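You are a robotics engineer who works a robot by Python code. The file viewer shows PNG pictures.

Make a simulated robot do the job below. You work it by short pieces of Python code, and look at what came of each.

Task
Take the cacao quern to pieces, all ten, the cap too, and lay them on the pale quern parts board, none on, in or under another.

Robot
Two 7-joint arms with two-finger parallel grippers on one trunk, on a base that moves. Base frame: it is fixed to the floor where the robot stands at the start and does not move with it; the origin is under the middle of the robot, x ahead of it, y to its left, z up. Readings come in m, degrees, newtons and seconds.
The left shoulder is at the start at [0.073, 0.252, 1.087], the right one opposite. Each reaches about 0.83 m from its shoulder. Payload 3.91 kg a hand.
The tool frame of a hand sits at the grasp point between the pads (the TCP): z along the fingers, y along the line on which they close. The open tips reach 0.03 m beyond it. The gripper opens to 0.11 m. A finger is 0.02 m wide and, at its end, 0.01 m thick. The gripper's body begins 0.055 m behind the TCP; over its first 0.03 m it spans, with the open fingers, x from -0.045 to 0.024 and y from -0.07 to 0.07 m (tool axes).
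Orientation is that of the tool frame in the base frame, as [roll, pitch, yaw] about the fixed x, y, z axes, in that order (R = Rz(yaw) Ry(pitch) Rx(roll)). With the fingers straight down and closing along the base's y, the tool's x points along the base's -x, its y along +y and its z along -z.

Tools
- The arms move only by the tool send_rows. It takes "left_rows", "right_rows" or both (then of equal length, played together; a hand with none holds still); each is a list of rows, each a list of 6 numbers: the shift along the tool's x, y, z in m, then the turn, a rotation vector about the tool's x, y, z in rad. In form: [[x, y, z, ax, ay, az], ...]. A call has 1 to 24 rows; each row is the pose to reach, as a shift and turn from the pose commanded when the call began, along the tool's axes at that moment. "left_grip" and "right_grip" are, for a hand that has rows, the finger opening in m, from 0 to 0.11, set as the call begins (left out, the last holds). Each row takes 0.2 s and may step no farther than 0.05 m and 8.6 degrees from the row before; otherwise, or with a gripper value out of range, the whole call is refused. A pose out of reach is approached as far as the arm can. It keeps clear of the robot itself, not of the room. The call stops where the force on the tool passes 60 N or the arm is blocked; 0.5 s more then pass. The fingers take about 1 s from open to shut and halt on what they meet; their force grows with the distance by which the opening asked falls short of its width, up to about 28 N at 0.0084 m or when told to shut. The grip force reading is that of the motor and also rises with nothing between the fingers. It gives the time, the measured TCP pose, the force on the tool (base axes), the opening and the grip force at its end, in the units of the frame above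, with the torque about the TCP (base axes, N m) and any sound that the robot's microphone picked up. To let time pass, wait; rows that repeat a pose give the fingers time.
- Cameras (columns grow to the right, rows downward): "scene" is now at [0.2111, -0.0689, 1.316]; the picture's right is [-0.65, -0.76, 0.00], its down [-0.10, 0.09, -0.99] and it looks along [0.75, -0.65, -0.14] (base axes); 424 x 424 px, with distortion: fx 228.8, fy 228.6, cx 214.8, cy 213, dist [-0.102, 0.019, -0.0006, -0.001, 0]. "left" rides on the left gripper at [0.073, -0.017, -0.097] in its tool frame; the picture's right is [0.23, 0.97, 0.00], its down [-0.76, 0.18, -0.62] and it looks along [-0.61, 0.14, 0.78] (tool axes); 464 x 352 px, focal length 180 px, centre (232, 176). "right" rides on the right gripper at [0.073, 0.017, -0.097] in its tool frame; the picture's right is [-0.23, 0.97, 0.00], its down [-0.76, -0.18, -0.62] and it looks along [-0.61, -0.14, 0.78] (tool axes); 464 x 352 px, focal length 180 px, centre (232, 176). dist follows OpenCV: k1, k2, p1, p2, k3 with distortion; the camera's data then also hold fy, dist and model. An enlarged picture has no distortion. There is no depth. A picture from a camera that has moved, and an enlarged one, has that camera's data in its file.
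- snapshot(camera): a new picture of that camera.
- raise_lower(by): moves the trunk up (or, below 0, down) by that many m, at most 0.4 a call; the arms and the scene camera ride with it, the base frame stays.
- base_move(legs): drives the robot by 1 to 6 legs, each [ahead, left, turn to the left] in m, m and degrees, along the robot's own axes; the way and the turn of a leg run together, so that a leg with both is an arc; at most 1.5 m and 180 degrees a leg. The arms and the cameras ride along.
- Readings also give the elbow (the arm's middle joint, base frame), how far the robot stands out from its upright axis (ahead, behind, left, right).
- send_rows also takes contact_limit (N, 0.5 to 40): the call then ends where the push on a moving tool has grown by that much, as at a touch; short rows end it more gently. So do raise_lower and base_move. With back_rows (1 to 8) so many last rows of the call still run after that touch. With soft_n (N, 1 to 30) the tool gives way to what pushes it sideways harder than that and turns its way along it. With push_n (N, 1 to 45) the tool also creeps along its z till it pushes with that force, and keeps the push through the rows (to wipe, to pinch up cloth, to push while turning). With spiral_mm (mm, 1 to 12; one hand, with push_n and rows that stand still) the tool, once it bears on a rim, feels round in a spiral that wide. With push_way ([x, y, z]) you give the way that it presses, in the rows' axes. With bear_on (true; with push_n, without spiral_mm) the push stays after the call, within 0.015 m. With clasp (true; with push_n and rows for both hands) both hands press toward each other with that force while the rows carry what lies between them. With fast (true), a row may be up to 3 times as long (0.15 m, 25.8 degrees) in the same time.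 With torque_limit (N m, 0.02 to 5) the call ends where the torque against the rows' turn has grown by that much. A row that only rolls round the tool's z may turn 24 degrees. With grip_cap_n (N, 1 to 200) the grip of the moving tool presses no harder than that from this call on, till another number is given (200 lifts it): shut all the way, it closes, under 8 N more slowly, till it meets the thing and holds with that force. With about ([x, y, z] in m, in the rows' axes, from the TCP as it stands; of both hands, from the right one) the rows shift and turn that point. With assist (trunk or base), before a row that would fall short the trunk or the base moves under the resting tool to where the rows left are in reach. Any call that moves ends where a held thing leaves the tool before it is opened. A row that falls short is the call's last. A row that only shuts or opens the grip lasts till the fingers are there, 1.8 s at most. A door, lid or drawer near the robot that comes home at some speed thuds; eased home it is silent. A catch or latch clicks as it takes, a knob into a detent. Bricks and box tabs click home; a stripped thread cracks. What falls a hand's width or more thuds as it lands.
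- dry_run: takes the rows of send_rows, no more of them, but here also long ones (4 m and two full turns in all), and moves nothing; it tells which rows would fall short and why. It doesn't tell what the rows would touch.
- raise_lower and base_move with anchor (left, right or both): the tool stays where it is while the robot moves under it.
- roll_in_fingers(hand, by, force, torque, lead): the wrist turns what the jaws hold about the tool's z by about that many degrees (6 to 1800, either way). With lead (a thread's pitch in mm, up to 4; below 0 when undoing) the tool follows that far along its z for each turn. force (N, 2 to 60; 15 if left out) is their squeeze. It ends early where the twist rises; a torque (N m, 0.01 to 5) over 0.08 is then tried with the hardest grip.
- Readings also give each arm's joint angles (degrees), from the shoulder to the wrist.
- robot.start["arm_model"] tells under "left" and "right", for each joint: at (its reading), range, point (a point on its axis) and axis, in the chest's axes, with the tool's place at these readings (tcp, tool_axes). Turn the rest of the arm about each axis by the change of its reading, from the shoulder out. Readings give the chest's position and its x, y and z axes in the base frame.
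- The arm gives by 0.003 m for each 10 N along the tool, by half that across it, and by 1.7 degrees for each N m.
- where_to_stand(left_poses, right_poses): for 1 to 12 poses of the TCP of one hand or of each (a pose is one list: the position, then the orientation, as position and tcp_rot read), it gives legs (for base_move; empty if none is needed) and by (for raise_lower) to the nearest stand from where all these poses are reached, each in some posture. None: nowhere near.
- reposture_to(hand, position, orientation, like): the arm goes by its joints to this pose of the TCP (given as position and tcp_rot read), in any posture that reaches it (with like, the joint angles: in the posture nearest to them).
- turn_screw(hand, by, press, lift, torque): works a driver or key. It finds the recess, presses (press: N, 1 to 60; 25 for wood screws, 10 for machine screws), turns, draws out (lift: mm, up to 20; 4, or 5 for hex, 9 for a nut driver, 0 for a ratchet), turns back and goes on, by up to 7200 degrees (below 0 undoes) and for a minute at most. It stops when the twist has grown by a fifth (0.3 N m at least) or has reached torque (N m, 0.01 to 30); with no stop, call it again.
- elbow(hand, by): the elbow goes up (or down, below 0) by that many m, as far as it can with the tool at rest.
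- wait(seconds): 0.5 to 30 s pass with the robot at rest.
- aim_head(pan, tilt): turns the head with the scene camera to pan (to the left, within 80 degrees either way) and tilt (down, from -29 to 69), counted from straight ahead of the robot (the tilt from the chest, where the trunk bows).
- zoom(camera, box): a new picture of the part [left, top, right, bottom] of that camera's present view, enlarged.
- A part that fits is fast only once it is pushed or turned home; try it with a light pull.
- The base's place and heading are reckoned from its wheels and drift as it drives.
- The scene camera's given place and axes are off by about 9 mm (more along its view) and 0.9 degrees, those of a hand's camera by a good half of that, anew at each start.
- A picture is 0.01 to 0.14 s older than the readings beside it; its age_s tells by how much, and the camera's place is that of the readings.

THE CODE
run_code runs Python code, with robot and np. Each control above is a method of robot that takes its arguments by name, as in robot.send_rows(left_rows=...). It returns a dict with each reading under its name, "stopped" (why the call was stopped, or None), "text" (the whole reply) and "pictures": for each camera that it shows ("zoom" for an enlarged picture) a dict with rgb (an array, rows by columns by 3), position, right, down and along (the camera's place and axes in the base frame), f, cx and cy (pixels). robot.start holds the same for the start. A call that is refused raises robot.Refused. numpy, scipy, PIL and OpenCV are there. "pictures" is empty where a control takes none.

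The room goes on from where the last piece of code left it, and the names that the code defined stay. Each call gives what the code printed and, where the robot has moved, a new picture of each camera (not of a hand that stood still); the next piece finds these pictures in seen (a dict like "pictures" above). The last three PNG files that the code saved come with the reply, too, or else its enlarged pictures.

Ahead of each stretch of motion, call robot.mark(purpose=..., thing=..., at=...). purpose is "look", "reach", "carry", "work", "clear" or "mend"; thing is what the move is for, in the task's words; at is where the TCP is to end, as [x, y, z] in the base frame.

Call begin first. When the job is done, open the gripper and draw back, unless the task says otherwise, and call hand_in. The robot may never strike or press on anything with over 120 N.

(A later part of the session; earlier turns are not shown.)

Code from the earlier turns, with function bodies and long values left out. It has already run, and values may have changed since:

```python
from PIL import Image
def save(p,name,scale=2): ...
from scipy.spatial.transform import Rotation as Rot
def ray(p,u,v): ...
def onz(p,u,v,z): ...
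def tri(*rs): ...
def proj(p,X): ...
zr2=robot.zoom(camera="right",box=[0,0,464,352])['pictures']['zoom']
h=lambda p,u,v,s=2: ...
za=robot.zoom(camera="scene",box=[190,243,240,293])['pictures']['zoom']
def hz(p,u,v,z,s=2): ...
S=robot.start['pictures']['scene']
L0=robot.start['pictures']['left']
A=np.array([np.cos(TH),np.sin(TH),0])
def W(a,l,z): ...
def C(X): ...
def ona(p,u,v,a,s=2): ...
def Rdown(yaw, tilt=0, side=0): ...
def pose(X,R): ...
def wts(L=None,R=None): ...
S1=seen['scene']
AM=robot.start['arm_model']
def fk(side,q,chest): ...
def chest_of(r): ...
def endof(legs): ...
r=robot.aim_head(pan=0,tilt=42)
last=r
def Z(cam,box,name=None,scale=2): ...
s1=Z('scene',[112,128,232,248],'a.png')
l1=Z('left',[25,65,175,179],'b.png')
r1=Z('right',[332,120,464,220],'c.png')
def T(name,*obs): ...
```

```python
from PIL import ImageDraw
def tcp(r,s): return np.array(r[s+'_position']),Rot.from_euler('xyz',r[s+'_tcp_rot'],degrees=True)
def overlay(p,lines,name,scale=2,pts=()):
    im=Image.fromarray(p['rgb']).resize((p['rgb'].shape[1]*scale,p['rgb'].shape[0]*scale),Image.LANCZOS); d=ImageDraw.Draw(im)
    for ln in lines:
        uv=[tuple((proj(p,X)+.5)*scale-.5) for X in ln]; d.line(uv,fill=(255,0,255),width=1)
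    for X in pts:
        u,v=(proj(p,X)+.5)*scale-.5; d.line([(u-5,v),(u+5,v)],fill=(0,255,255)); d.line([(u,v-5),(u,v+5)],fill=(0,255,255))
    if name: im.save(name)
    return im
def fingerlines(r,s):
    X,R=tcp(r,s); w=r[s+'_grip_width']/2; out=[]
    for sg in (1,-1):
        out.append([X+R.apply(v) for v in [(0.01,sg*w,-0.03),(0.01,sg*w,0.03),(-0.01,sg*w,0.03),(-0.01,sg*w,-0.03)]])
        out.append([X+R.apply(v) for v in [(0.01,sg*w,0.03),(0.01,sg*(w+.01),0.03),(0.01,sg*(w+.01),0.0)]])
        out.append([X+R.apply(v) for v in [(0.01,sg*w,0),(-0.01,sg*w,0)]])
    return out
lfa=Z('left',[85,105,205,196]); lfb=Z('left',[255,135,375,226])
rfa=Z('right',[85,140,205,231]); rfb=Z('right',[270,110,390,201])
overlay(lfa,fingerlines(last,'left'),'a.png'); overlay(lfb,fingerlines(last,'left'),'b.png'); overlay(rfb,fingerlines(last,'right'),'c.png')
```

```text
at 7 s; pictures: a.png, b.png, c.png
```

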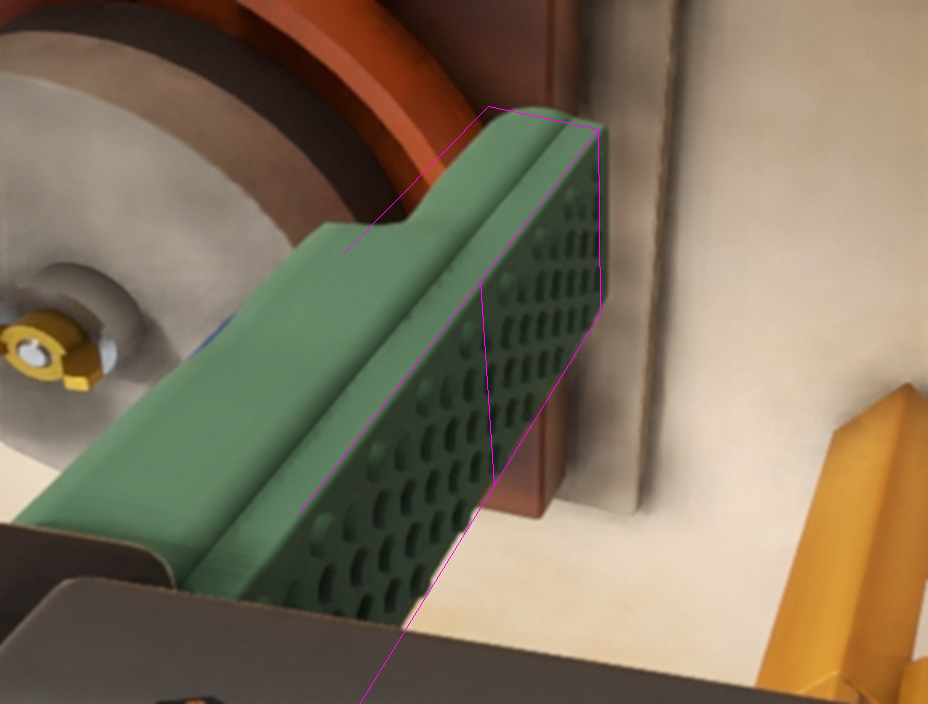

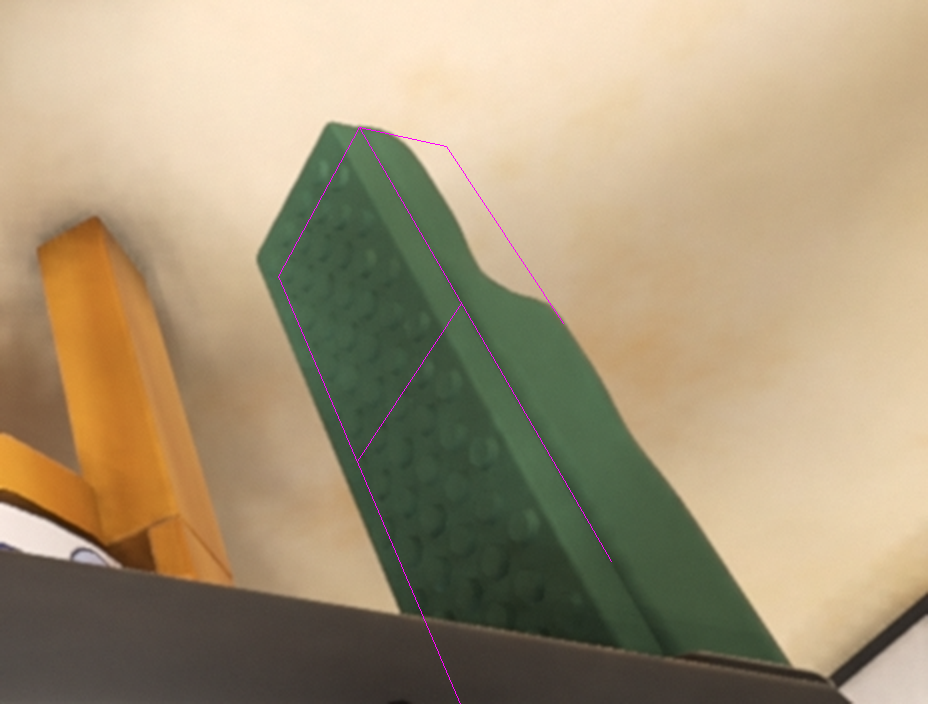

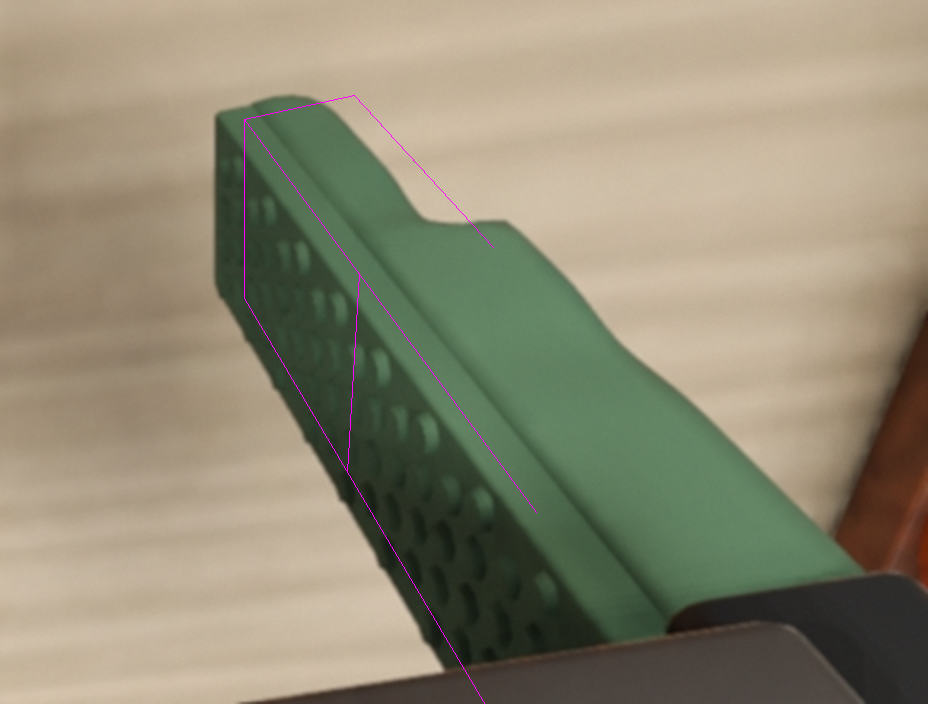

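```python
overlay(rfa,fingerlines(last,'right'),'a.png')
l2=Z('left',[35,0,185,114],'b.png')
s2=Z('scene',[55,215,235,395],'c.png')
```

```text
at 7 s; pictures: a.png, b.png, c.png
```

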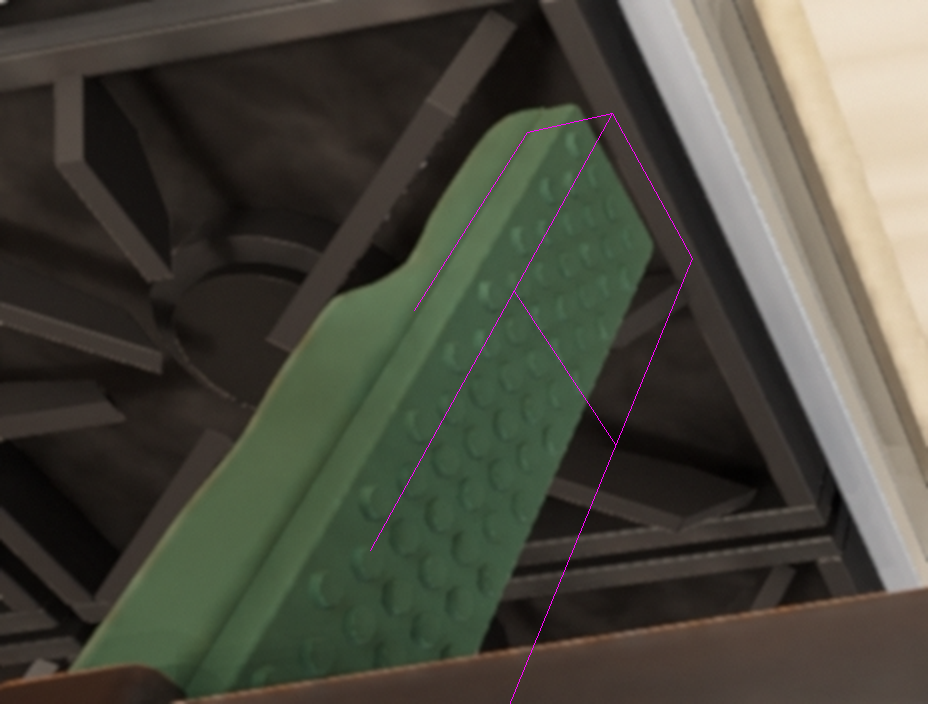

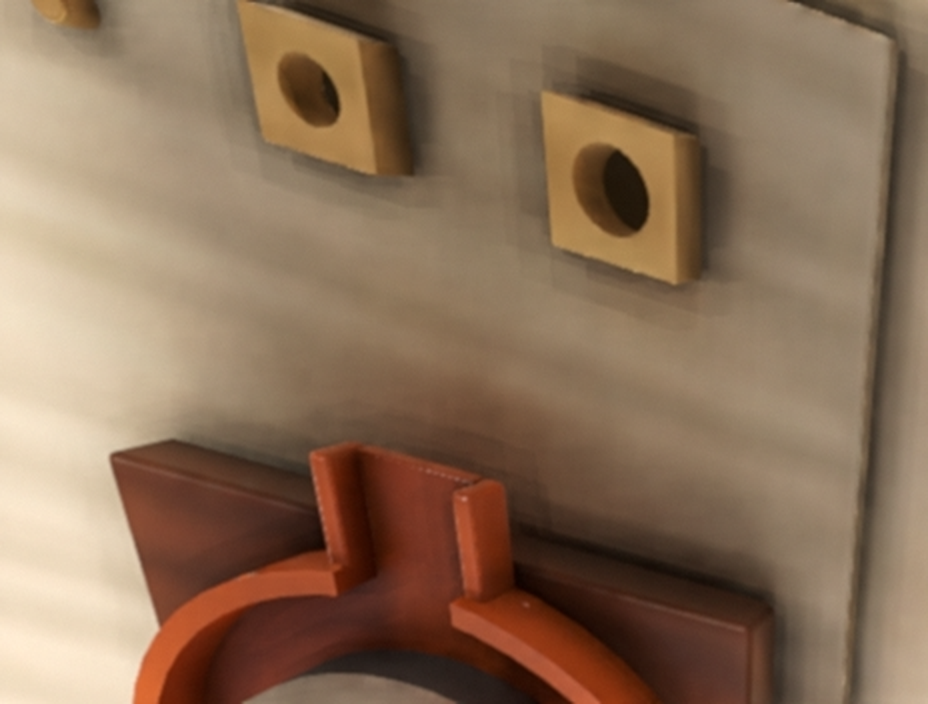

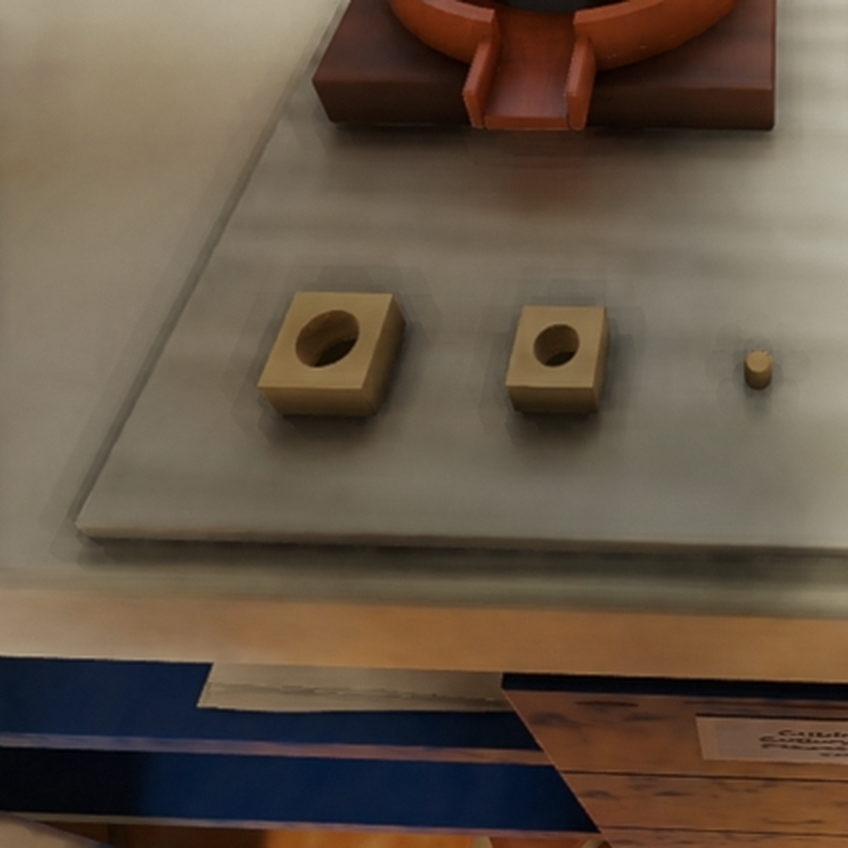

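```python
r2=Z('right',[364,55,464,131],'a.png')
r3=Z('right',[150,80,330,217],'b.png')
s3=Z('scene',[224,130,424,350],'c.png')
```

```text
at 7 s; pictures: a.png, b.png, c.png
```

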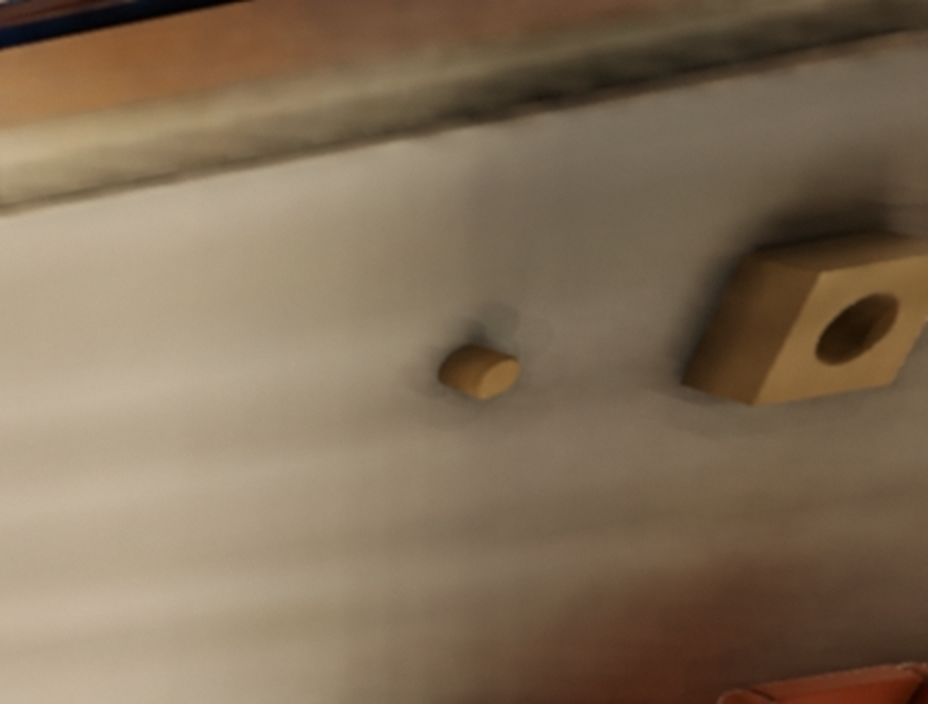

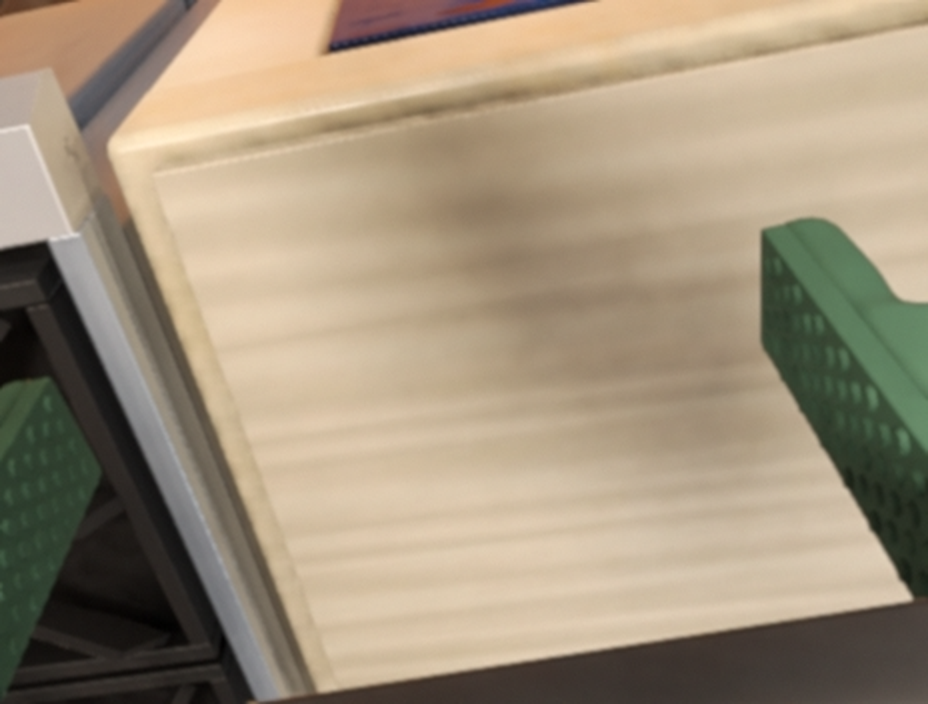

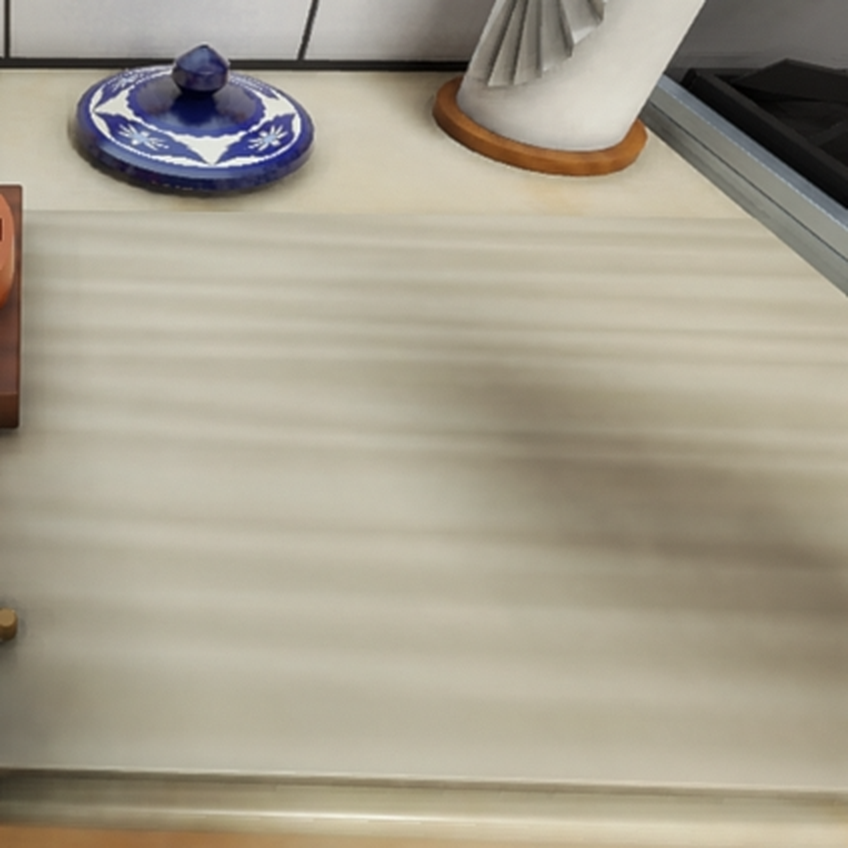

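```python
from scipy.optimize import least_squares
OBS=[]; FOBS=[]
def ob(n,cam,p,u,v,sig=2.0,s=2): OBS.append((n,cam,p,np.array([(u+.5)/s-.5,(v+.5)/s-.5]),sig/s))
def fob(cam,p,r,side,sx,sy,u,v,sig=2.0,s=2): FOBS.append((cam,p,tcp(r,side),r[side+'_grip_width']/2,sx,sy,np.array([(u+.5)/s-.5,(v+.5)/s-.5]),sig/s))
for n,lst in {
 'spindle':[('scene',s1,403,255),('left',l1,397,530),('right',r1,890,502,4)],
 'baseFRtop':[('scene',s1,764,755,3),('left',l1,174,54,3),('right',r1,497,170,3)],
 'baseFRbot':[('scene',s1,762,826,3),('left',l1,236,39,3),('right',r1,441,137,3)],
 'baseFLtop':[('scene',s1,11,747,3),('left',l1,814,226,3)],
 'hopper':[('scene',s1,556,177,3),('left',l1,191,528,4),('right',r1,817,565,4)],
 'gapR':[('scene',s1,439,636,3),('left',l1,398,194,3),('right',r1,815,208,3)],
 'b1BR':[('scene',s2,392,293),('left',l2,553,246)],'b1BL':[('scene',s2,297,293),('left',l2,678,284)],
 'b1FR':[('scene',s2,362,388),('left',l2,542,91)],'b1FL':[('scene',s2,258,387),('left',l2,677,136)],
 'b2BR':[('scene',s2,604,307),('left',l2,264,141),('right',r2,753,405)],'b2BL':[('scene',s2,523,306),('left',l2,376,175),('right',r2,893,383)],
 'b2FR':[('scene',s2,593,387),('right',r2,821,272)],'b2FL':[('scene',s2,505,386),('left',l2,360,40)],
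 'b2h':[('scene',s2,556,345),('left',l2,309,90),('right',r2,857,329)],
 'pin':[('scene',s2,758,362),('right',r2,499,377),('left',l2,50,7,3)],
 'boardFL':[('scene',s2,76,526),('left',l2,894,40)]}.items():
    for o in lst: ob(n,*o)
fob('left',lfa,last,'left',1,-1,607,123);fob('left',lfa,last,'left',-1,-1,608,299);fob('left',lfb,last,'left',1,1,330,122);fob('left',lfb,last,'left',-1,1,258,260)
fob('right',rfa,last,'right',1,-1,577,103);fob('right',rfa,last,'right',-1,-1,653,245);fob('right',rfb,last,'right',1,1,217,115);fob('right',rfb,last,'right',-1,1,216,287)
CAMS=['scene','left','right']; CAL={c:np.zeros(6) for c in CAMS}; FN=np.zeros(3); PTS={}
def corr(p,cam,e=None):
    e=CAL[cam] if e is None else e
    M=np.array([p['right'],p['down'],p['along']]).T
    U_,_,V_=np.linalg.svd(M); M=U_@V_
    q=dict(p); q['position']=p['position']+M@e[:3]; M2=M@Rot.from_rotvec(e[3:]).as_matrix()
    q['right'],q['down'],q['along']=M2.T; return q
LEVEL=[['b1BR','b1BL','b1FR','b1FL'],['b2BR','b2BL','b2FR','b2FL','b2h'],['baseFRtop','baseFLtop'],['baseFRbot','boardFL']]
FIX={}
def BA(verbose=True):
    global FN
    names=sorted({o[0] for o in OBS if sum(1 for k in OBS if k[0]==o[0])>1})
    for n in names:
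        if n not in PTS: PTS[n]=tri(*[ray(corr(o[2],o[1]),*o[3]) for o in OBS if o[0]==n])[0]
    x0=np.concatenate([CAL[c] for c in CAMS]+[FN]+[PTS[n] for n in names])
    use=[o for o in OBS if o[0] in names]
    def res(x):
        E={c:x[6*i:6*i+6] for i,c in enumerate(CAMS)}; fn=x[18:21]; P={n:x[21+3*i:24+3*i] for i,n in enumerate(names)}
        out=[]; cache={}
        def cc(p,c):
            if id(p) not in cache: cache[id(p)]=corr(p,c,E[c])
            return cache[id(p)]
        for n,c,p,uv,sg in use: out+=list((proj(cc(p,c),P[n])-uv)/sg)
        for c,p,(X,R),w,sx,sy,uv,sg in FOBS: out+=list((proj(cc(p,c),X+R.apply([sx*(0.01+fn[0]),sy*(w+fn[1]),0.03+fn[2]]))-uv)/sg)
        for c in CAMS:
            k=1 if c=='scene' else 0.55
            out+=list(E[c][:3]/(k*np.array([.005,.005,.008])))+list(E[c][3:]/(k*np.radians(0.6)))
        out+=list(fn/np.array([.0005,.001,.0007]))
        for g in LEVEL:
            g=[n for n in g if n in P]
            out+=[(P[n][2]-P[g[0]][2])/0.0005 for n in g[1:]]
        for n,(ax,val,sg) in FIX.items(): out.append((P[n]@ax-val)/sg)
        return np.array(out)
    s=least_squares(res,x0,loss='soft_l1',f_scale=2,x_scale=0.001)
    for i,c in enumerate(CAMS): CAL[c]=s.x[6*i:6*i+6]
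    FN=s.x[18:21]
    cov=np.linalg.inv(s.jac.T@s.jac); sd=np.sqrt(np.diag(cov))
    for i,n in enumerate(names): PTS[n]=s.x[21+3*i:24+3*i]
    f=res(s.x)
    if verbose:
        for c in CAMS: print(c,CAL[c][:3]*1000,np.degrees(CAL[c][3:]))
        print('fn',FN*1000,'rms',np.sqrt(np.mean(f**2)))
        for i,n in enumerate(names): print(n,C(PTS[n]),np.round(sd[21+3*i:24+3*i]*1000,1))
        for i,o in enumerate(use):
            if np.abs(f[2*i:2*i+2]).max()>2.5: print('  big',o[0],o[1],f[2*i:2*i+2])
        k=2*len(use); print('finger res',np.round(f[k:k+2*len(FOBS)],1))
BA()
```

```text
scene [-3.0817  2.1713 15.1618] [-0.6752 -0.4944  0.9712]
left [ 0.0132  2.0178 -4.8111] [ 0.0563  0.3856 -0.2028]
right [2.1509 1.1946 1.2794] [ 0.1353  0.4865 -0.2693]
fn [-0.3918  0.1216  0.0948] rms 0.5525662520701767
b1BL [0.7875 0.1718 0.9276] [1.6 1.3 3. ]
b1BR [0.7865 0.1364 0.9276] [1.6 1.4 3. ]
b1FL [0.7523 0.1734 0.9275] [1.6 1.2 3. ]
b1FR [0.751  0.1376 0.9276] [1.6 1.3 3. ]
b2BL [0.7813 0.088  0.9259] [1.6 1.4 3. ]
b2BR [0.7802 0.0586 0.9257] [1.6 1.4 3. ]
b2FL [0.7515 0.0898 0.9257] [1.6 1.4 3. ]
b2FR [0.7507 0.0595 0.9256] [1.6 1.4 3. ]
b2h [0.766  0.0737 0.9258] [1.6 1.4 3. ]
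baseFLtop [0.8828 0.1941 0.9371] [1.9 1.5 3.1]
baseFRbot [ 0.8751 -0.0046  0.9079] [1.9 1.8 3.2]
baseFRtop [ 0.8748 -0.0045  0.937 ] [1.8 1.7 3.1]
boardFL [0.7171 0.2276 0.9075] [1.6 1.2 3.2]
gapR [0.8901 0.0768 0.9688] [1.7 1.6 3. ]
hopper [0.9735 0.046  1.0508] [1.8 1.8 2.9]
pin [0.7634 0.0042 0.917 ] [1.7 1.4 3. ]
spindle [0.9775 0.0893 1.0273] [1.7 1.8 2.9]
finger res [ 0.2  1.2 -0.5 -0.9  0.7 -0.3 -0.4  0.1 -0.4  0.5  0.8  0.3 -0.4 -0.9
  0.1  0.2]
at 7 s; pictures: none, as the robot has not moved
```

```python
def circ(c,rad,z,n=48): return [W(c[0]+rad*np.cos(t),c[1]+rad*np.sin(t),z) for t in np.linspace(0,2*np.pi,n+1)]
def fitcirc(obs,c0,fixc=None):
    # obs: (cam,p,[(u,v)...]); returns a,l,z,r
    rays=[h(corr(p,cam),u,v) for cam,p,uvs in obs for u,v in uvs]
    def res(x):
        out=[]
        for o,d in rays:
            X=C(o+d*(x[2]-o[2])/d[2]); out.append(np.hypot(X[0]-x[0],X[1]-x[1])-x[3])
        if fixc is not None: out+=[(x[0]-fixc[0])*3,(x[1]-fixc[1])*3]
        return out
    s=least_squares(res,c0); return s.x,np.abs(s.fun).max()
print('stone top',fitcirc([('scene',s1,[(178,378),(200,425),(280,464),(370,477),(470,465),(570,425),(630,370),(647,330),(400,223),(320,240)]),('left',l1,[(224,400),(245,345),(300,310),(380,306),(480,338),(570,400),(330,565),(400,610)]),('right',r1,[(605,525),(630,460),(720,390),(820,340),(920,308),(640,570)])],[.978,.089,1.0,.065]))
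print('seam',fitcirc([('scene',s1,[(230,520),(300,552),(400,563),(500,545),(600,495),(645,445)]),('left',l1,[(350,277),(420,272),(500,293),(580,345),(640,405)]),('right',r1,[(545,465),(580,395),(680,320),(780,272),(860,257)])],[.978,.089,.97,.065]))
print('bedbot',fitcirc([('scene',s1,[(260,595),(330,627),(420,635),(600,570),(645,515)]),('left',l1,[(400,256),(460,251),(540,275),(620,330),(680,400)])],[.978,.089,.945,.065],fixc=(.9775,.0893)))
print('rim in',fitcirc([('scene',s1,[(119,490),(150,562),(230,612),(308,632),(439,636),(560,605),(670,535),(728,440),(700,365),(140,420)]),('left',l1,[(398,194),(300,210),(240,255),(218,320),(513,222),(600,270),(680,350)]),('right',r1,[(815,208),(700,252),(580,335),(490,420),(470,490),(520,542)])],[.978,.089,.969,.09]))
print('hopper',fitcirc([('scene',s1,[(463,185),(556,137),(648,178),(556,220),(490,152),(625,205)]),('left',l1,[(99,505),(150,466),(230,485),(281,560),(240,601),(150,572)]),('right',r1,[(731,595),(780,547),(860,518),(905,538),(850,595),(770,615)])],[.975,.046,1.05,.024]))
sc=corr(s1,'scene')
for n,(u,v) in {'sleeveBot':(247,328),'spacerBot':(411,328),'hopBot':(568,335)}.items(): print(n,C(hz(sc,u,v,1.0)))
for n,(u,v) in {'capTop':(186,76),'capL':(153,103),'capR':(229,96),'capBotL':(163,133),'capBotR':(235,126),'slvTopL':(152,158),'slvTopR':(256,146),'slvBotL':(202,335),'slvBotR':(294,322)}.items(): print(n,ona(sc,u,v,0.9795))
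for n,(u,v) in {'spL':(356,297),'spR':(461,288),'nutL':(373,264),'nutR':(431,258),'wingL':(336,232),'wingR':(463,230)}.items(): print(n,ona(sc,u,v,0.9775))
```

```text
stone top (array([0.9778, 0.0902, 1.0015, 0.0647]), np.float64(0.002248964947429946))
seam (array([0.9775, 0.0892, 0.9733, 0.065 ]), np.float64(0.0020087588126951605))
bedbot (array([0.9774, 0.0892, 0.9471, 0.0633]), np.float64(0.0032510866349789933))
rim in (array([0.9768, 0.0908, 0.969 , 0.0877]), np.float64(0.0031784324069949466))
hopper (array([0.9747, 0.0465, 1.0509, 0.0237]), np.float64(0.0029137982864881964))
sleeveBot [0.9858 0.1394 1.    ]
spacerBot [0.9839 0.0923 1.    ]
hopBot [0.9786 0.0472 1.    ]
capTop [0.9795 0.1357 1.0775]
capL [0.9795 0.1458 1.0707]
capR [0.9795 0.1263 1.0721]
capBotL [0.9795 0.1454 1.0626]
capBotR [0.9795 0.1266 1.0641]
slvTopL [0.9795 0.15   1.0558]
slvTopR [0.9795 0.1225 1.0585]
slvBotL [0.9795 0.1503 1.002 ]
slvBotR [0.9795 0.1236 1.0056]
spL [0.9775 0.1043 1.0144]
spR [0.9775 0.075  1.0166]
nutL [0.9775 0.0979 1.0246]
nutR [0.9775 0.0819 1.0261]
wingL [0.9775 0.106  1.0345]
wingR [0.9775 0.0721 1.0343]
at 7 s; pictures: none, as the robot has not moved
```

```python
from scipy.spatial.transform import Slerp
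ZB=0.908
def cur(s): return tcp(last,s)
def curve(P,rad=0.04):
    P=[np.array(p,float) for p in P]; out=[P[0]]; idx=[0]
    for i in range(1,len(P)-1):
        a_,b_,c_=P[i-1],P[i],P[i+1]
        la=np.linalg.norm(b_-a_); lc=np.linalg.norm(c_-b_)
        ra=min(rad,la*(0.5 if i>1 else 0.6)); rc=min(rad,lc*(0.5 if i<len(P)-2 else 0.6))
        p0=b_+(a_-b_)*ra/max(la,1e-9); p2=b_+(c_-b_)*rc/max(lc,1e-9)
        for k,t in enumerate(np.linspace(0,1,11)):
            out.append((1-t)**2*p0+2*t*(1-t)*b_+t*t*p2)
            if k==5: idx.append(len(out)-1)
    out.append(P[-1]); idx.append(len(out)-1); out=np.array(out)
    s=np.r_[0,np.cumsum(np.linalg.norm(np.diff(out,axis=0),axis=1)+1e-7)]
    return out,s,s[idx]
def ease(n,k=0.25):
    t=(np.arange(n)+.5)/n; v=np.minimum(1,np.minimum((t+0.04)/k,(1-t+0.04)/k)); return np.cumsum(v)/v.sum()
def traj(start,wps,n=None,step=0.036,rad=0.04,astep=6.5):
    Xs=[start[0]]+[w[0] for w in wps]; Rs=[start[1]]
    for w in wps: Rs.append(Rs[-1] if w[1] is None else w[1])
    out,s,sk=curve(Xs,rad); sl=Slerp(sk,Rot.concatenate(Rs))
    ss=np.linspace(0,s[-1],400); XX=np.array([np.interp(ss,s,out[:,i]) for i in range(3)]).T; RR=sl(np.clip(ss,sk[0],sk[-1]))
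    c=np.maximum(np.linalg.norm(np.diff(XX,axis=0),axis=1)/step,np.degrees((RR[:-1].inv()*RR[1:]).magnitude())/astep)+1e-9
    c=np.r_[0,np.cumsum(c)]
    if n is None: n=int(min(24,max(2,np.ceil(c[-1]*1.25))))
    u=np.clip(np.interp(ease(n)*c[-1],c,ss),sk[0],sk[-1])
    return [(np.array([np.interp(x,s,out[:,i]) for i in range(3)]),sl(x)) for x in u]
def rows_of(start,poses):
    X0,R0=start; return [list(map(float,np.r_[R0.inv().apply(X-X0),(R0.inv()*R).as_rotvec()])) for X,R in poses]
def show(r,sides=('left','right')):
    print('t',r['time_s'],'stopped:',r['stopped'])
    for s in sides:
        X,R=tcp(r,s); F=np.array(r[s+'_force']); M=np.array(r[s+'_moment'])
        print(s,'alz',C(X),'zdir',C(R.apply([0,0,1])).round(3),'F',C(F).round(1),'M',C(M).round(2),'w',r[s+'_grip_width'],'gf',r[s+'_grasp_force'],'\n   q',r[s+'_joint angles'],'elbow',C(np.array(r[s+'_elbow'])).round(3))
    known=('time_s','left_','right_','trunk','robot x','stands','chest','head')
    for ln in r['text'].split('\n'):
        if not ln.startswith(known): print('  |',ln)
def go(side,wps,grip=None,n=None,step=0.036,rad=0.04,dry=False,hold=0,astep=6.5,**kw):
    global last
    st=cur(side); rows=rows_of(st,traj(st,wps,n,step,rad,astep)); rows+= [rows[-1]]*hold
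    if dry:
        r=robot.dry_run(**{side+'_rows':rows}); print(len(rows),r['text']); return r
    a={side+'_rows':rows}
    if grip is not None: a[side+'_grip']=grip
    last=robot.send_rows(**a,**kw); show(last,(side,)); return last
def mark(p,t,X): robot.mark(purpose=p,thing=t,at=[float(x) for x in X])
def ik(side,X,R,q0,chest=None,w=0.02):
    chest=chest or chest_of(last); rg=np.array(AM[side]['range']); q0=np.clip(np.array(q0,float),rg[:,0]+.1,rg[:,1]-.1)
    def res(q):
        x,Rt,P=fk(side,q,chest); return np.r_[(x-X)*1000,np.degrees((Rot.from_matrix(Rt).inv()*R).as_rotvec())*3,w*(q-q0)]
    s=least_squares(res,q0,bounds=(rg[:,0],rg[:,1])); return s.x,np.abs(s.fun[:6]).max()
HND=np.array([0.981,0.137])
go('left',[(W(HND[0]-0.01,HND[1]+0.01,1.16),Rdown(0)),(W(*HND,1.125),None)],dry=True)
q=last['left_joint angles']
for nm,X,R in [('cap',W(*HND,1.125),Rdown(0)),('cap-30',W(*HND,1.125),Rdown(-30)),('sleeve up',W(*HND,1.155),Rdown(0)),('put',W(.83,.19,.95),Rdown(0)),('nut',W(.9775,.089,1.05),Rdown(0)),('nut-90',W(.9775,.089,1.05),Rdown(-90))]:
    q,e=ik('left',X,R,q); print(nm,q.round(0),round(e,2),C(fk('left',q,chest_of(last))[2][3]))
```

```text
11 left hand would fall short: row 6, 7, 8, 9, 10, 11 (row 6: joint 2, 6 at its end (1 is at the shoulder); short by 0.009 m and 0.0 degrees; another posture of the arm reaches the last pose; with assist the robot looks for a place from which the rows are in reach)
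cap [ -36.  147.   90.   81.  -73.   91. -130.] 37.15 [0.7131 0.4052 1.206 ]
cap-30 [ -36.  147.   90.   81.  -73.   91. -160.] 41.55 [0.7131 0.4052 1.206 ]
sleeve up [ -33.  147.   90.   80.  -72.   92. -130.] 40.64 [0.7069 0.4052 1.2193]
put [ -43.  135.   79.  115.  -79.   86. -112.] 0.01 [0.6894 0.4644 1.1548]
nut [ -43.  147.   90.   89.  -78.   82. -123.] 45.03 [0.7264 0.4051 1.1692]
nut-90 [ -41.  147.   87.  103.  -93.   78. -172.] 76.63 [0.7229 0.4052 1.1805]
at 7 s; pictures: scene
```

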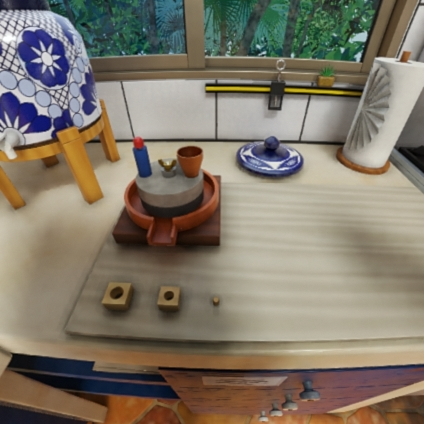

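```python
def sols(side,X,R,N=60,seed=0):
    rng=np.random.default_rng(seed); rg=np.array(AM[side]['range']); out=[]
    for _ in range(N):
        q,e=ik(side,X,R,rng.uniform(rg[:,0],rg[:,1]),w=1e-4)
        if e<0.5:
            m=np.minimum(q-rg[:,0],rg[:,1]-q).min(); out.append((m,q))
    out.sort(key=lambda t:-t[0]); return out
def summary(side,X,R,N=50):
    best={}
    for m,q in sols(side,X,R,N):
        k=(q[1]>90,q[5]>0,q[2]>0)
        if k not in best: best[k]=(m,q)
    for k,(m,q) in best.items(): print('   ',round(m),q.round(0),'elbow',C(fk(side,q,chest_of(last))[2][3]).round(3))
for nm,s_,X,R in [('cap','left',W(*HND,1.125),Rdown(0)),('cap-45','left',W(*HND,1.125),Rdown(-45)),('put','left',W(.83,.19,.95),Rdown(-30)),('clasp','left',W(.9775,.165,1.01),Rdown(-90)),('claspR','right',W(.9775,.015,1.01),Rdown(90,15)),('hop','right',W(.975,.046,1.07),Rdown(30,20))]:
    print(nm); summary(s_,X,R)
```

```text
cap
    15 [ 151.   14. -108.   55.  120. -100.   38.] elbow [0.73  0.303 1.248]
    15 [ 151.   14. -108.   55.  -60.  100. -141.] elbow [0.73  0.304 1.248]
cap-45
    14 [ 150.   15. -105.   55.  117. -101.   -6.] elbow [0.733 0.305 1.243]
    0 [ 165.    4. -147.   55.  -25.   87.  160.] elbow [0.695 0.254 1.305]
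put
    27 [ 135.   45.  -98.  115.  -80.   88. -141.] elbow [0.691 0.465 1.147]
    14 [ 156.   39. -125.  115.  111.  -70.   34.] elbow [0.675 0.44  1.234]
    13 [-48. 134.  86. 115.  99. -90.  39.] elbow [0.692 0.466 1.135]
    8 [ -28.  139.   61.  115.  -72.   75. -145.] elbow [0.679 0.449 1.213]
clasp
    27 [ 143.   24. -109.   72.  112.  -88.  -46.] elbow [0.737 0.359 1.2  ]
    23 [ 147.   22. -117.   72.  -62.   84.  132.] elbow [0.732 0.352 1.218]
claspR
    28 [135.   5. -97.  57. 115. -81. -39.] elbow [ 0.763 -0.255  1.169]
    27 [ 139.    4. -104.   57.  -59.   78.  139.] elbow [ 0.759 -0.252  1.184]
hop
    26 [143.   3. -96.  65. 101. -78.  32.] elbow [ 0.75  -0.242  1.21 ]
    25 [ 138.    3.  -88.   65.  -87.   83. -147.] elbow [ 0.758 -0.243  1.187]
at 7 s; pictures: none, as the robot has not moved
```

```python
for n,(u,v) in {'toastercorner':(18,105),'t2':(55,76),'toast':(20,132)}.items(): print(n,C(onz(S1,u,v,0.904)))
for n,(u,v) in {'kettleTop':(270,150),'kettlebot':(275,208),'toast':(184,163),'toaster':(178,190),'cup':(312,105)}.items(): print('L0',n,C(onz(L0,u,v,0.904)))
for n,(u,v) in {'toasterA':(818,435),'toasterB':(880,392)}.items(): print('R0',n,C(hz(zr2,u,v,0.904)))
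S2=corr(seen['scene'] if 'scene' in seen else r['pictures']['scene'],'scene')
for n,(u,v) in {'legFR':(92,203),'legFL':(17,208),'legBR':(112,161)}.items(): print(n,C(onz(S2,u,v,0.90)))
X,e=tri(ray(S2,8,140),ray(S,131,250)); print('tap',C(X),e)
for u,v in [(99,205),(171,205),(98,125),(166,125),(132,113)]:
    o,d=ray(S,u,v); print('jar',C(o+d*(1.09-o@A)/(d@A)))
ch=chest_of(last)
def sweep(side,q0,q1):
    for t in np.linspace(0,1,11):
        X,Rt,P=fk(side,np.array(q0)*(1-t)+np.array(q1)*t,ch); print(round(t,1),'elbow',C(P[3]).round(2),'wrist',C(P[5]).round(2),'tcp',C(X).round(2))
sweep('left',last['left_joint angles'],[151,14,-108,55,120,-100,38]); print()
sweep('left',last['left_joint angles'],[151,14,-108,55,-60,100,-141])
```

```text
toastercorner [0.4243 0.7273 0.904 ]
t2 [0.5513 0.7212 0.904 ]
toast [0.3538 0.6445 0.904 ]
L0 kettleTop [0.1164 0.7545 0.904 ]
L0 kettlebot [0.2141 0.9779 0.904 ]
L0 toast [0.3418 0.6485 0.904 ]
L0 toaster [0.4345 0.7146 0.904 ]
L0 cup [-0.0211  0.7032  0.904 ]
R0 toasterA [0.5624 0.703  0.904 ]
R0 toasterB [0.4444 0.6797 0.904 ]
legFR [1.019  0.3022 0.9   ]
legFL [1.0073 0.5002 0.9   ]
legBR [1.2208 0.3189 0.9   ]
tap [1.0044 0.4062 1.0719] [0.005901958035450801, 0.0059019580354508295]
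jar [1.09   0.5624 1.2239]
jar [1.09   0.2691 1.2237]
jar [1.09   0.5504 1.5364]
jar [1.09   0.2824 1.5288]
jar [1.09   0.4132 1.577 ]
0.0 elbow [0.57 0.48 1.29] wrist [0.8  0.34 1.43] tcp [0.8  0.34 1.24]
0.1 elbow [0.5  0.53 1.26] wrist [0.76 0.48 1.42] tcp [0.81 0.38 1.27]
0.2 elbow [0.47 0.56 1.2 ] wrist [0.73 0.6  1.37] tcp [0.83 0.45 1.32]
0.3 elbow [0.46 0.58 1.14] wrist [0.72 0.67 1.28] tcp [0.86 0.56 1.34]
0.4 elbow [0.49 0.58 1.07] wrist [0.75 0.69 1.18] tcp [0.91 0.65 1.29]
0.5 elbow [0.54 0.56 1.03] wrist [0.82 0.65 1.12] tcp [1.   0.68 1.19]
0.6 elbow [0.61 0.53 1.02] wrist [0.91 0.57 1.09] tcp [1.1  0.59 1.1 ]
0.7 elbow [0.68 0.48 1.05] wrist [0.98 0.46 1.12] tcp [1.15 0.43 1.05]
0.8 elbow [0.72 0.43 1.1 ] wrist [1.01 0.34 1.17] tcp [1.13 0.28 1.04]
0.9 elbow [0.74 0.37 1.17] wrist [1.01 0.23 1.24] tcp [1.07 0.17 1.07]
1.0 elbow [0.73 0.3  1.25] wrist [0.98 0.13 1.31] tcp [0.98 0.13 1.12]

0.0 elbow [0.57 0.48 1.29] wrist [0.8  0.34 1.43] tcp [0.8  0.34 1.24]
0.1 elbow [0.5  0.53 1.26] wrist [0.76 0.48 1.42] tcp [0.78 0.45 1.24]
0.2 elbow [0.47 0.56 1.2 ] wrist [0.73 0.6  1.37] tcp [0.75 0.53 1.19]
0.3 elbow [0.46 0.58 1.14] wrist [0.72 0.67 1.28] tcp [0.75 0.57 1.12]
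0.4 elbow [0.49 0.58 1.07] wrist [0.75 0.69 1.18] tcp [0.78 0.56 1.05]
0.5 elbow [0.54 0.56 1.03] wrist [0.82 0.65 1.12] tcp [0.84 0.51 1.  ]
0.6 elbow [0.61 0.53 1.02] wrist [0.91 0.57 1.09] tcp [0.89 0.42 0.98]
0.7 elbow [0.68 0.48 1.05] wrist [0.98 0.46 1.12] tcp [0.94 0.32 0.99]
0.8 elbow [0.72 0.43 1.1 ] wrist [1.01 0.34 1.17] tcp [0.96 0.23 1.02]
0.9 elbow [0.74 0.37 1.17] wrist [1.01 0.23 1.24] tcp [0.97 0.17 1.06]
1.0 elbow [0.73 0.3  1.25] wrist [0.98 0.13 1.31] tcp [0.98 0.13 1.12]
at 7 s; pictures: none, as the robot has not moved
```

```python
def clear_of(side,q):
    X,Rt,P=fk(side,q,ch)
    pts=[(C(P[3]),0.06),(C((P[3]+P[5])/2),0.055),(C(P[5]),0.055),(C(P[6]),0.05)]
    for v in [(0,.065,.03),(0,-.065,.03),(0,.07,-.07),(0,-.07,-.07),(.09,0,-.1)]: pts.append((C(X+Rt@np.array(v)),0.015))
    dj=min(np.hypot(p[0]-1.11,p[1]-0.41)-0.15-r_ for p,r_ in pts)
    dt=min(max(0.69-p[1],p[2]-1.12,p[0]-0.75)-r_ for p,r_ in pts)
    dz=min(p[2]-0.93-r_ for p,r_ in pts)
    dq=min(max(np.hypot(p[0]-.978,p[1]-.09)-0.11,p[2]-1.08)-r_ for p,r_ in pts)
    return X,np.array([dj,dt,dz,dq])
def evalpath(side,q0,q1):
    q0=np.array(q0);q1=np.array(q1); Xs=[];D=[]
    for t in np.linspace(0,1,15):
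        X,d=clear_of(side,q0*(1-t)+q1*t); Xs.append(X);D.append(d)
    Xs=np.array(Xs); e=Xs[-1]-Xs[0]; tt=np.clip((Xs-Xs[0])@e/(e@e),0,1); dev=np.linalg.norm(Xs-Xs[0]-tt[:,None]*e,axis=1).max()
    return dev,min(Xs[0,2],Xs[-1,2])-Xs[:,2].min(),np.min(D,axis=0),np.linalg.norm(np.diff(Xs,axis=0),axis=1).sum()
res=[]
for flip in (0,1):
  for a_ in (0.72,0.78,0.84):
    for l_ in (0.1,0.18,0.26):
      for z_ in (1.04,1.1,1.16):
        for j3 in (-80,-100,-120):
            seed=[150,35,j3,100,-70+180*flip,95*(1-2*flip),-141+180*flip]
            q,e=ik('left',W(a_,l_,z_),Rdown(0),seed)
            if e>0.5 or q[1]>85: continue
            dev,sink,D,Ln=evalpath('left',last['left_joint angles'],q); res.append((flip,a_,l_,z_,q.round(0),round(dev,3),round(sink,3),D.round(3),round(Ln,2)))
for f in (0,1):
    rr=[x for x in res if x[0]==f]; rr.sort(key=lambda x:max(x[5]/0.2,x[6]/0.05,0.06/max(1e-3,x[7][0])))
    for x in rr[:10]: print(x)
```

```text
(0, 0.72, 0.1, 1.1, array([ 170.,   31., -105.,  119.,  -47.,   83., -100.]), np.float64(0.171), np.float64(0.0), array([0.104, 0.047, 0.081, 0.073]), np.float64(0.64))
(0, 0.72, 0.1, 1.16, array([ 170.,   31.,  -97.,  111.,  -44.,   93., -101.]), np.float64(0.175), np.float64(0.028), array([0.1  , 0.047, 0.082, 0.083]), np.float64(0.63))
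(0, 0.72, 0.1, 1.1, array([163.,  33., -97., 119., -51.,  87., -96.]), np.float64(0.176), np.float64(0.0), array([0.107, 0.047, 0.077, 0.072]), np.float64(0.64))
(0, 0.72, 0.1, 1.16, array([ 168.,   31.,  -95.,  111.,  -45.,   94., -100.]), np.float64(0.176), np.float64(0.029), array([0.1  , 0.047, 0.081, 0.082]), np.float64(0.64))
(0, 0.72, 0.1, 1.04, array([ 164.,   31., -108.,  126.,  -55.,   76.,  -96.]), np.float64(0.178), np.float64(0.0), array([0.102, 0.047, 0.065, 0.061]), np.float64(0.66))
(0, 0.72, 0.18, 1.1, array([ 170.,   46., -105.,  125.,  -51.,   90., -106.]), np.float64(0.179), np.float64(0.0), array([0.108, 0.047, 0.098, 0.106]), np.float64(0.55))
(0, 0.72, 0.1, 1.1, array([156.,  33., -90., 119., -54.,  92., -92.]), np.float64(0.18), np.float64(0.001), array([0.105, 0.047, 0.072, 0.074]), np.float64(0.64))
(0, 0.72, 0.1, 1.16, array([162.,  31., -87., 111., -48.,  98., -96.]), np.float64(0.18), np.float64(0.033), array([0.099, 0.047, 0.076, 0.081]), np.float64(0.64))
(0, 0.72, 0.18, 1.1, array([ 164.,   47.,  -98.,  125.,  -53.,   93., -103.]), np.float64(0.181), np.float64(0.0), array([0.108, 0.047, 0.096, 0.108]), np.float64(0.55))
(0, 0.72, 0.18, 1.1, array([155.,  47., -89., 125., -55.,  98., -99.]), np.float64(0.182), np.float64(0.002), array([0.108, 0.047, 0.09 , 0.11 ]), np.float64(0.54))
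(1, 0.72, 0.1, 1.04, array([150.,  34., -92., 125., 118., -87.,  91.]), np.float64(0.183), np.float64(0.0), array([-0.042,  0.047,  0.065, -0.021]), np.float64(0.85))
(1, 0.72, 0.1, 1.04, array([ 157.,   33., -100.,  125.,  121.,  -82.,   88.]), np.float64(0.189), np.float64(0.0), array([-0.025,  0.047,  0.065, -0.013]), np.float64(0.85))
(1, 0.72, 0.1, 1.04, array([ 164.,   31., -108.,  125.,  125.,  -76.,   84.]), np.float64(0.197), np.float64(0.0), array([-0.004,  0.047,  0.065, -0.007]), np.float64(0.86))
(1, 0.72, 0.1, 1.1, array([156.,  33., -90., 119., 126., -92.,  88.]), np.float64(0.191), np.float64(0.0), array([-0.052,  0.047,  0.072,  0.032]), np.float64(0.91))
(1, 0.72, 0.1, 1.1, array([163.,  33., -97., 119., 129., -87.,  84.]), np.float64(0.19), np.float64(0.0), array([-0.042,  0.047,  0.077,  0.039]), np.float64(0.91))
(1, 0.72, 0.1, 1.1, array([ 170.,   31., -105.,  119.,  133.,  -83.,   80.]), np.float64(0.198), np.float64(0.0), array([-0.029,  0.047,  0.081,  0.044]), np.float64(0.91))
(1, 0.72, 0.1, 1.16, array([162.,  31., -87., 111., 132., -98.,  84.]), np.float64(0.233), np.float64(0.0), array([-0.058,  0.047,  0.076,  0.049]), np.float64(0.98))
(1, 0.72, 0.1, 1.16, array([168.,  31., -95., 111., 135., -94.,  80.]), np.float64(0.227), np.float64(0.0), array([-0.057,  0.047,  0.081,  0.047]), np.float64(0.97))
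(1, 0.72, 0.1, 1.16, array([170.,  31., -97., 111., 136., -93.,  79.]), np.float64(0.226), np.float64(0.0), array([-0.056,  0.047,  0.082,  0.047]), np.float64(0.97))
(1, 0.72, 0.18, 1.04, array([149.,  49., -91., 131., 117., -93.,  83.]), np.float64(0.152), np.float64(0.0), array([-0.024,  0.047,  0.065,  0.011]), np.float64(0.79))
at 7 s; pictures: none, as the robot has not moved
```

```python
Xt=W(0.745,0.16,1.12)
q,e=ik('left',Xt,Rdown(0),[164,40,-98,118,-50,92,-105]); print(q.round(0),e,evalpath('left',last['left_joint angles'],q))
dev,sink,D,Ln=evalpath('left',last['left_joint angles'],q)
if dev<0.195 and sink<0.045 and D.min()>0.04:
    mark("reach","cap",Xt)
    last=robot.reposture_to(hand='left',position=list(map(float,Xt)),orientation=list(map(float,Rdown(0).as_euler('xyz',degrees=True))),like=list(map(float,q)))
    show(last)
```

```text
[ 165.   41.  -99.  117.  -52.   94. -106.] 0.00024272445087181183 (np.float64(0.18502474358953447), np.float64(0.014496764460830924), array([0.1077, 0.0471, 0.0898, 0.0848]), np.float64(0.5796583479918938))
t 14.0 stopped: None
left alz [0.7459 0.1591 1.12  ] zdir [ 0.002  0.005 -1.   ] F [0.4 0.  0.4] M [ 0.01 -0.01 -0.01] w 0.1098 gf 0.0 
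   q [159.8, 41.7, -94.0, 117.0, -53.8, 96.6, -103.5] elbow [0.65  0.45  1.257]
right alz [ 0.6349 -0.3967  1.246 ] zdir [ 0.002  0.002 -1.   ] F [-0.8  0.1 -0.3] M [-0.01 -0.05  0.02] w 0.1101 gf 0.0 
   q [50.6, 124.7, 23.4, 108.5, 140.9, -114.9, 31.6] elbow [ 0.396 -0.522  1.289]
at 14 s; pictures: scene, left
```

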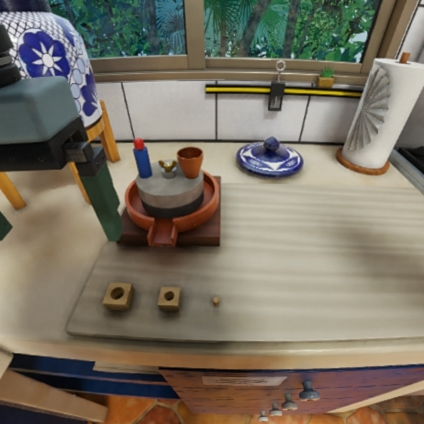

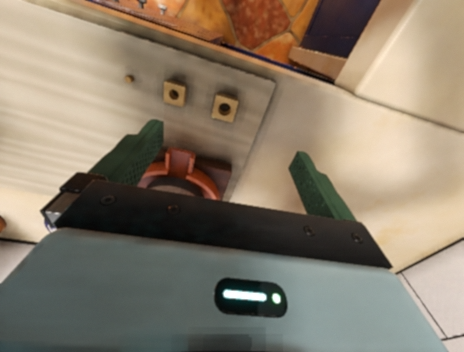

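```python
rA=last
l3=Z('left',[115,55,285,184],'a.png')
s4=Z('scene',[70,160,160,250],None)
overlay(corr(s4,'scene'),fingerlines(last,'left'),'b.png')
overlay(corr(l3,'left'),[],'c.png',pts=list(PTS.values()))
```

```text
at 14 s; pictures: a.png, b.png, c.png
```

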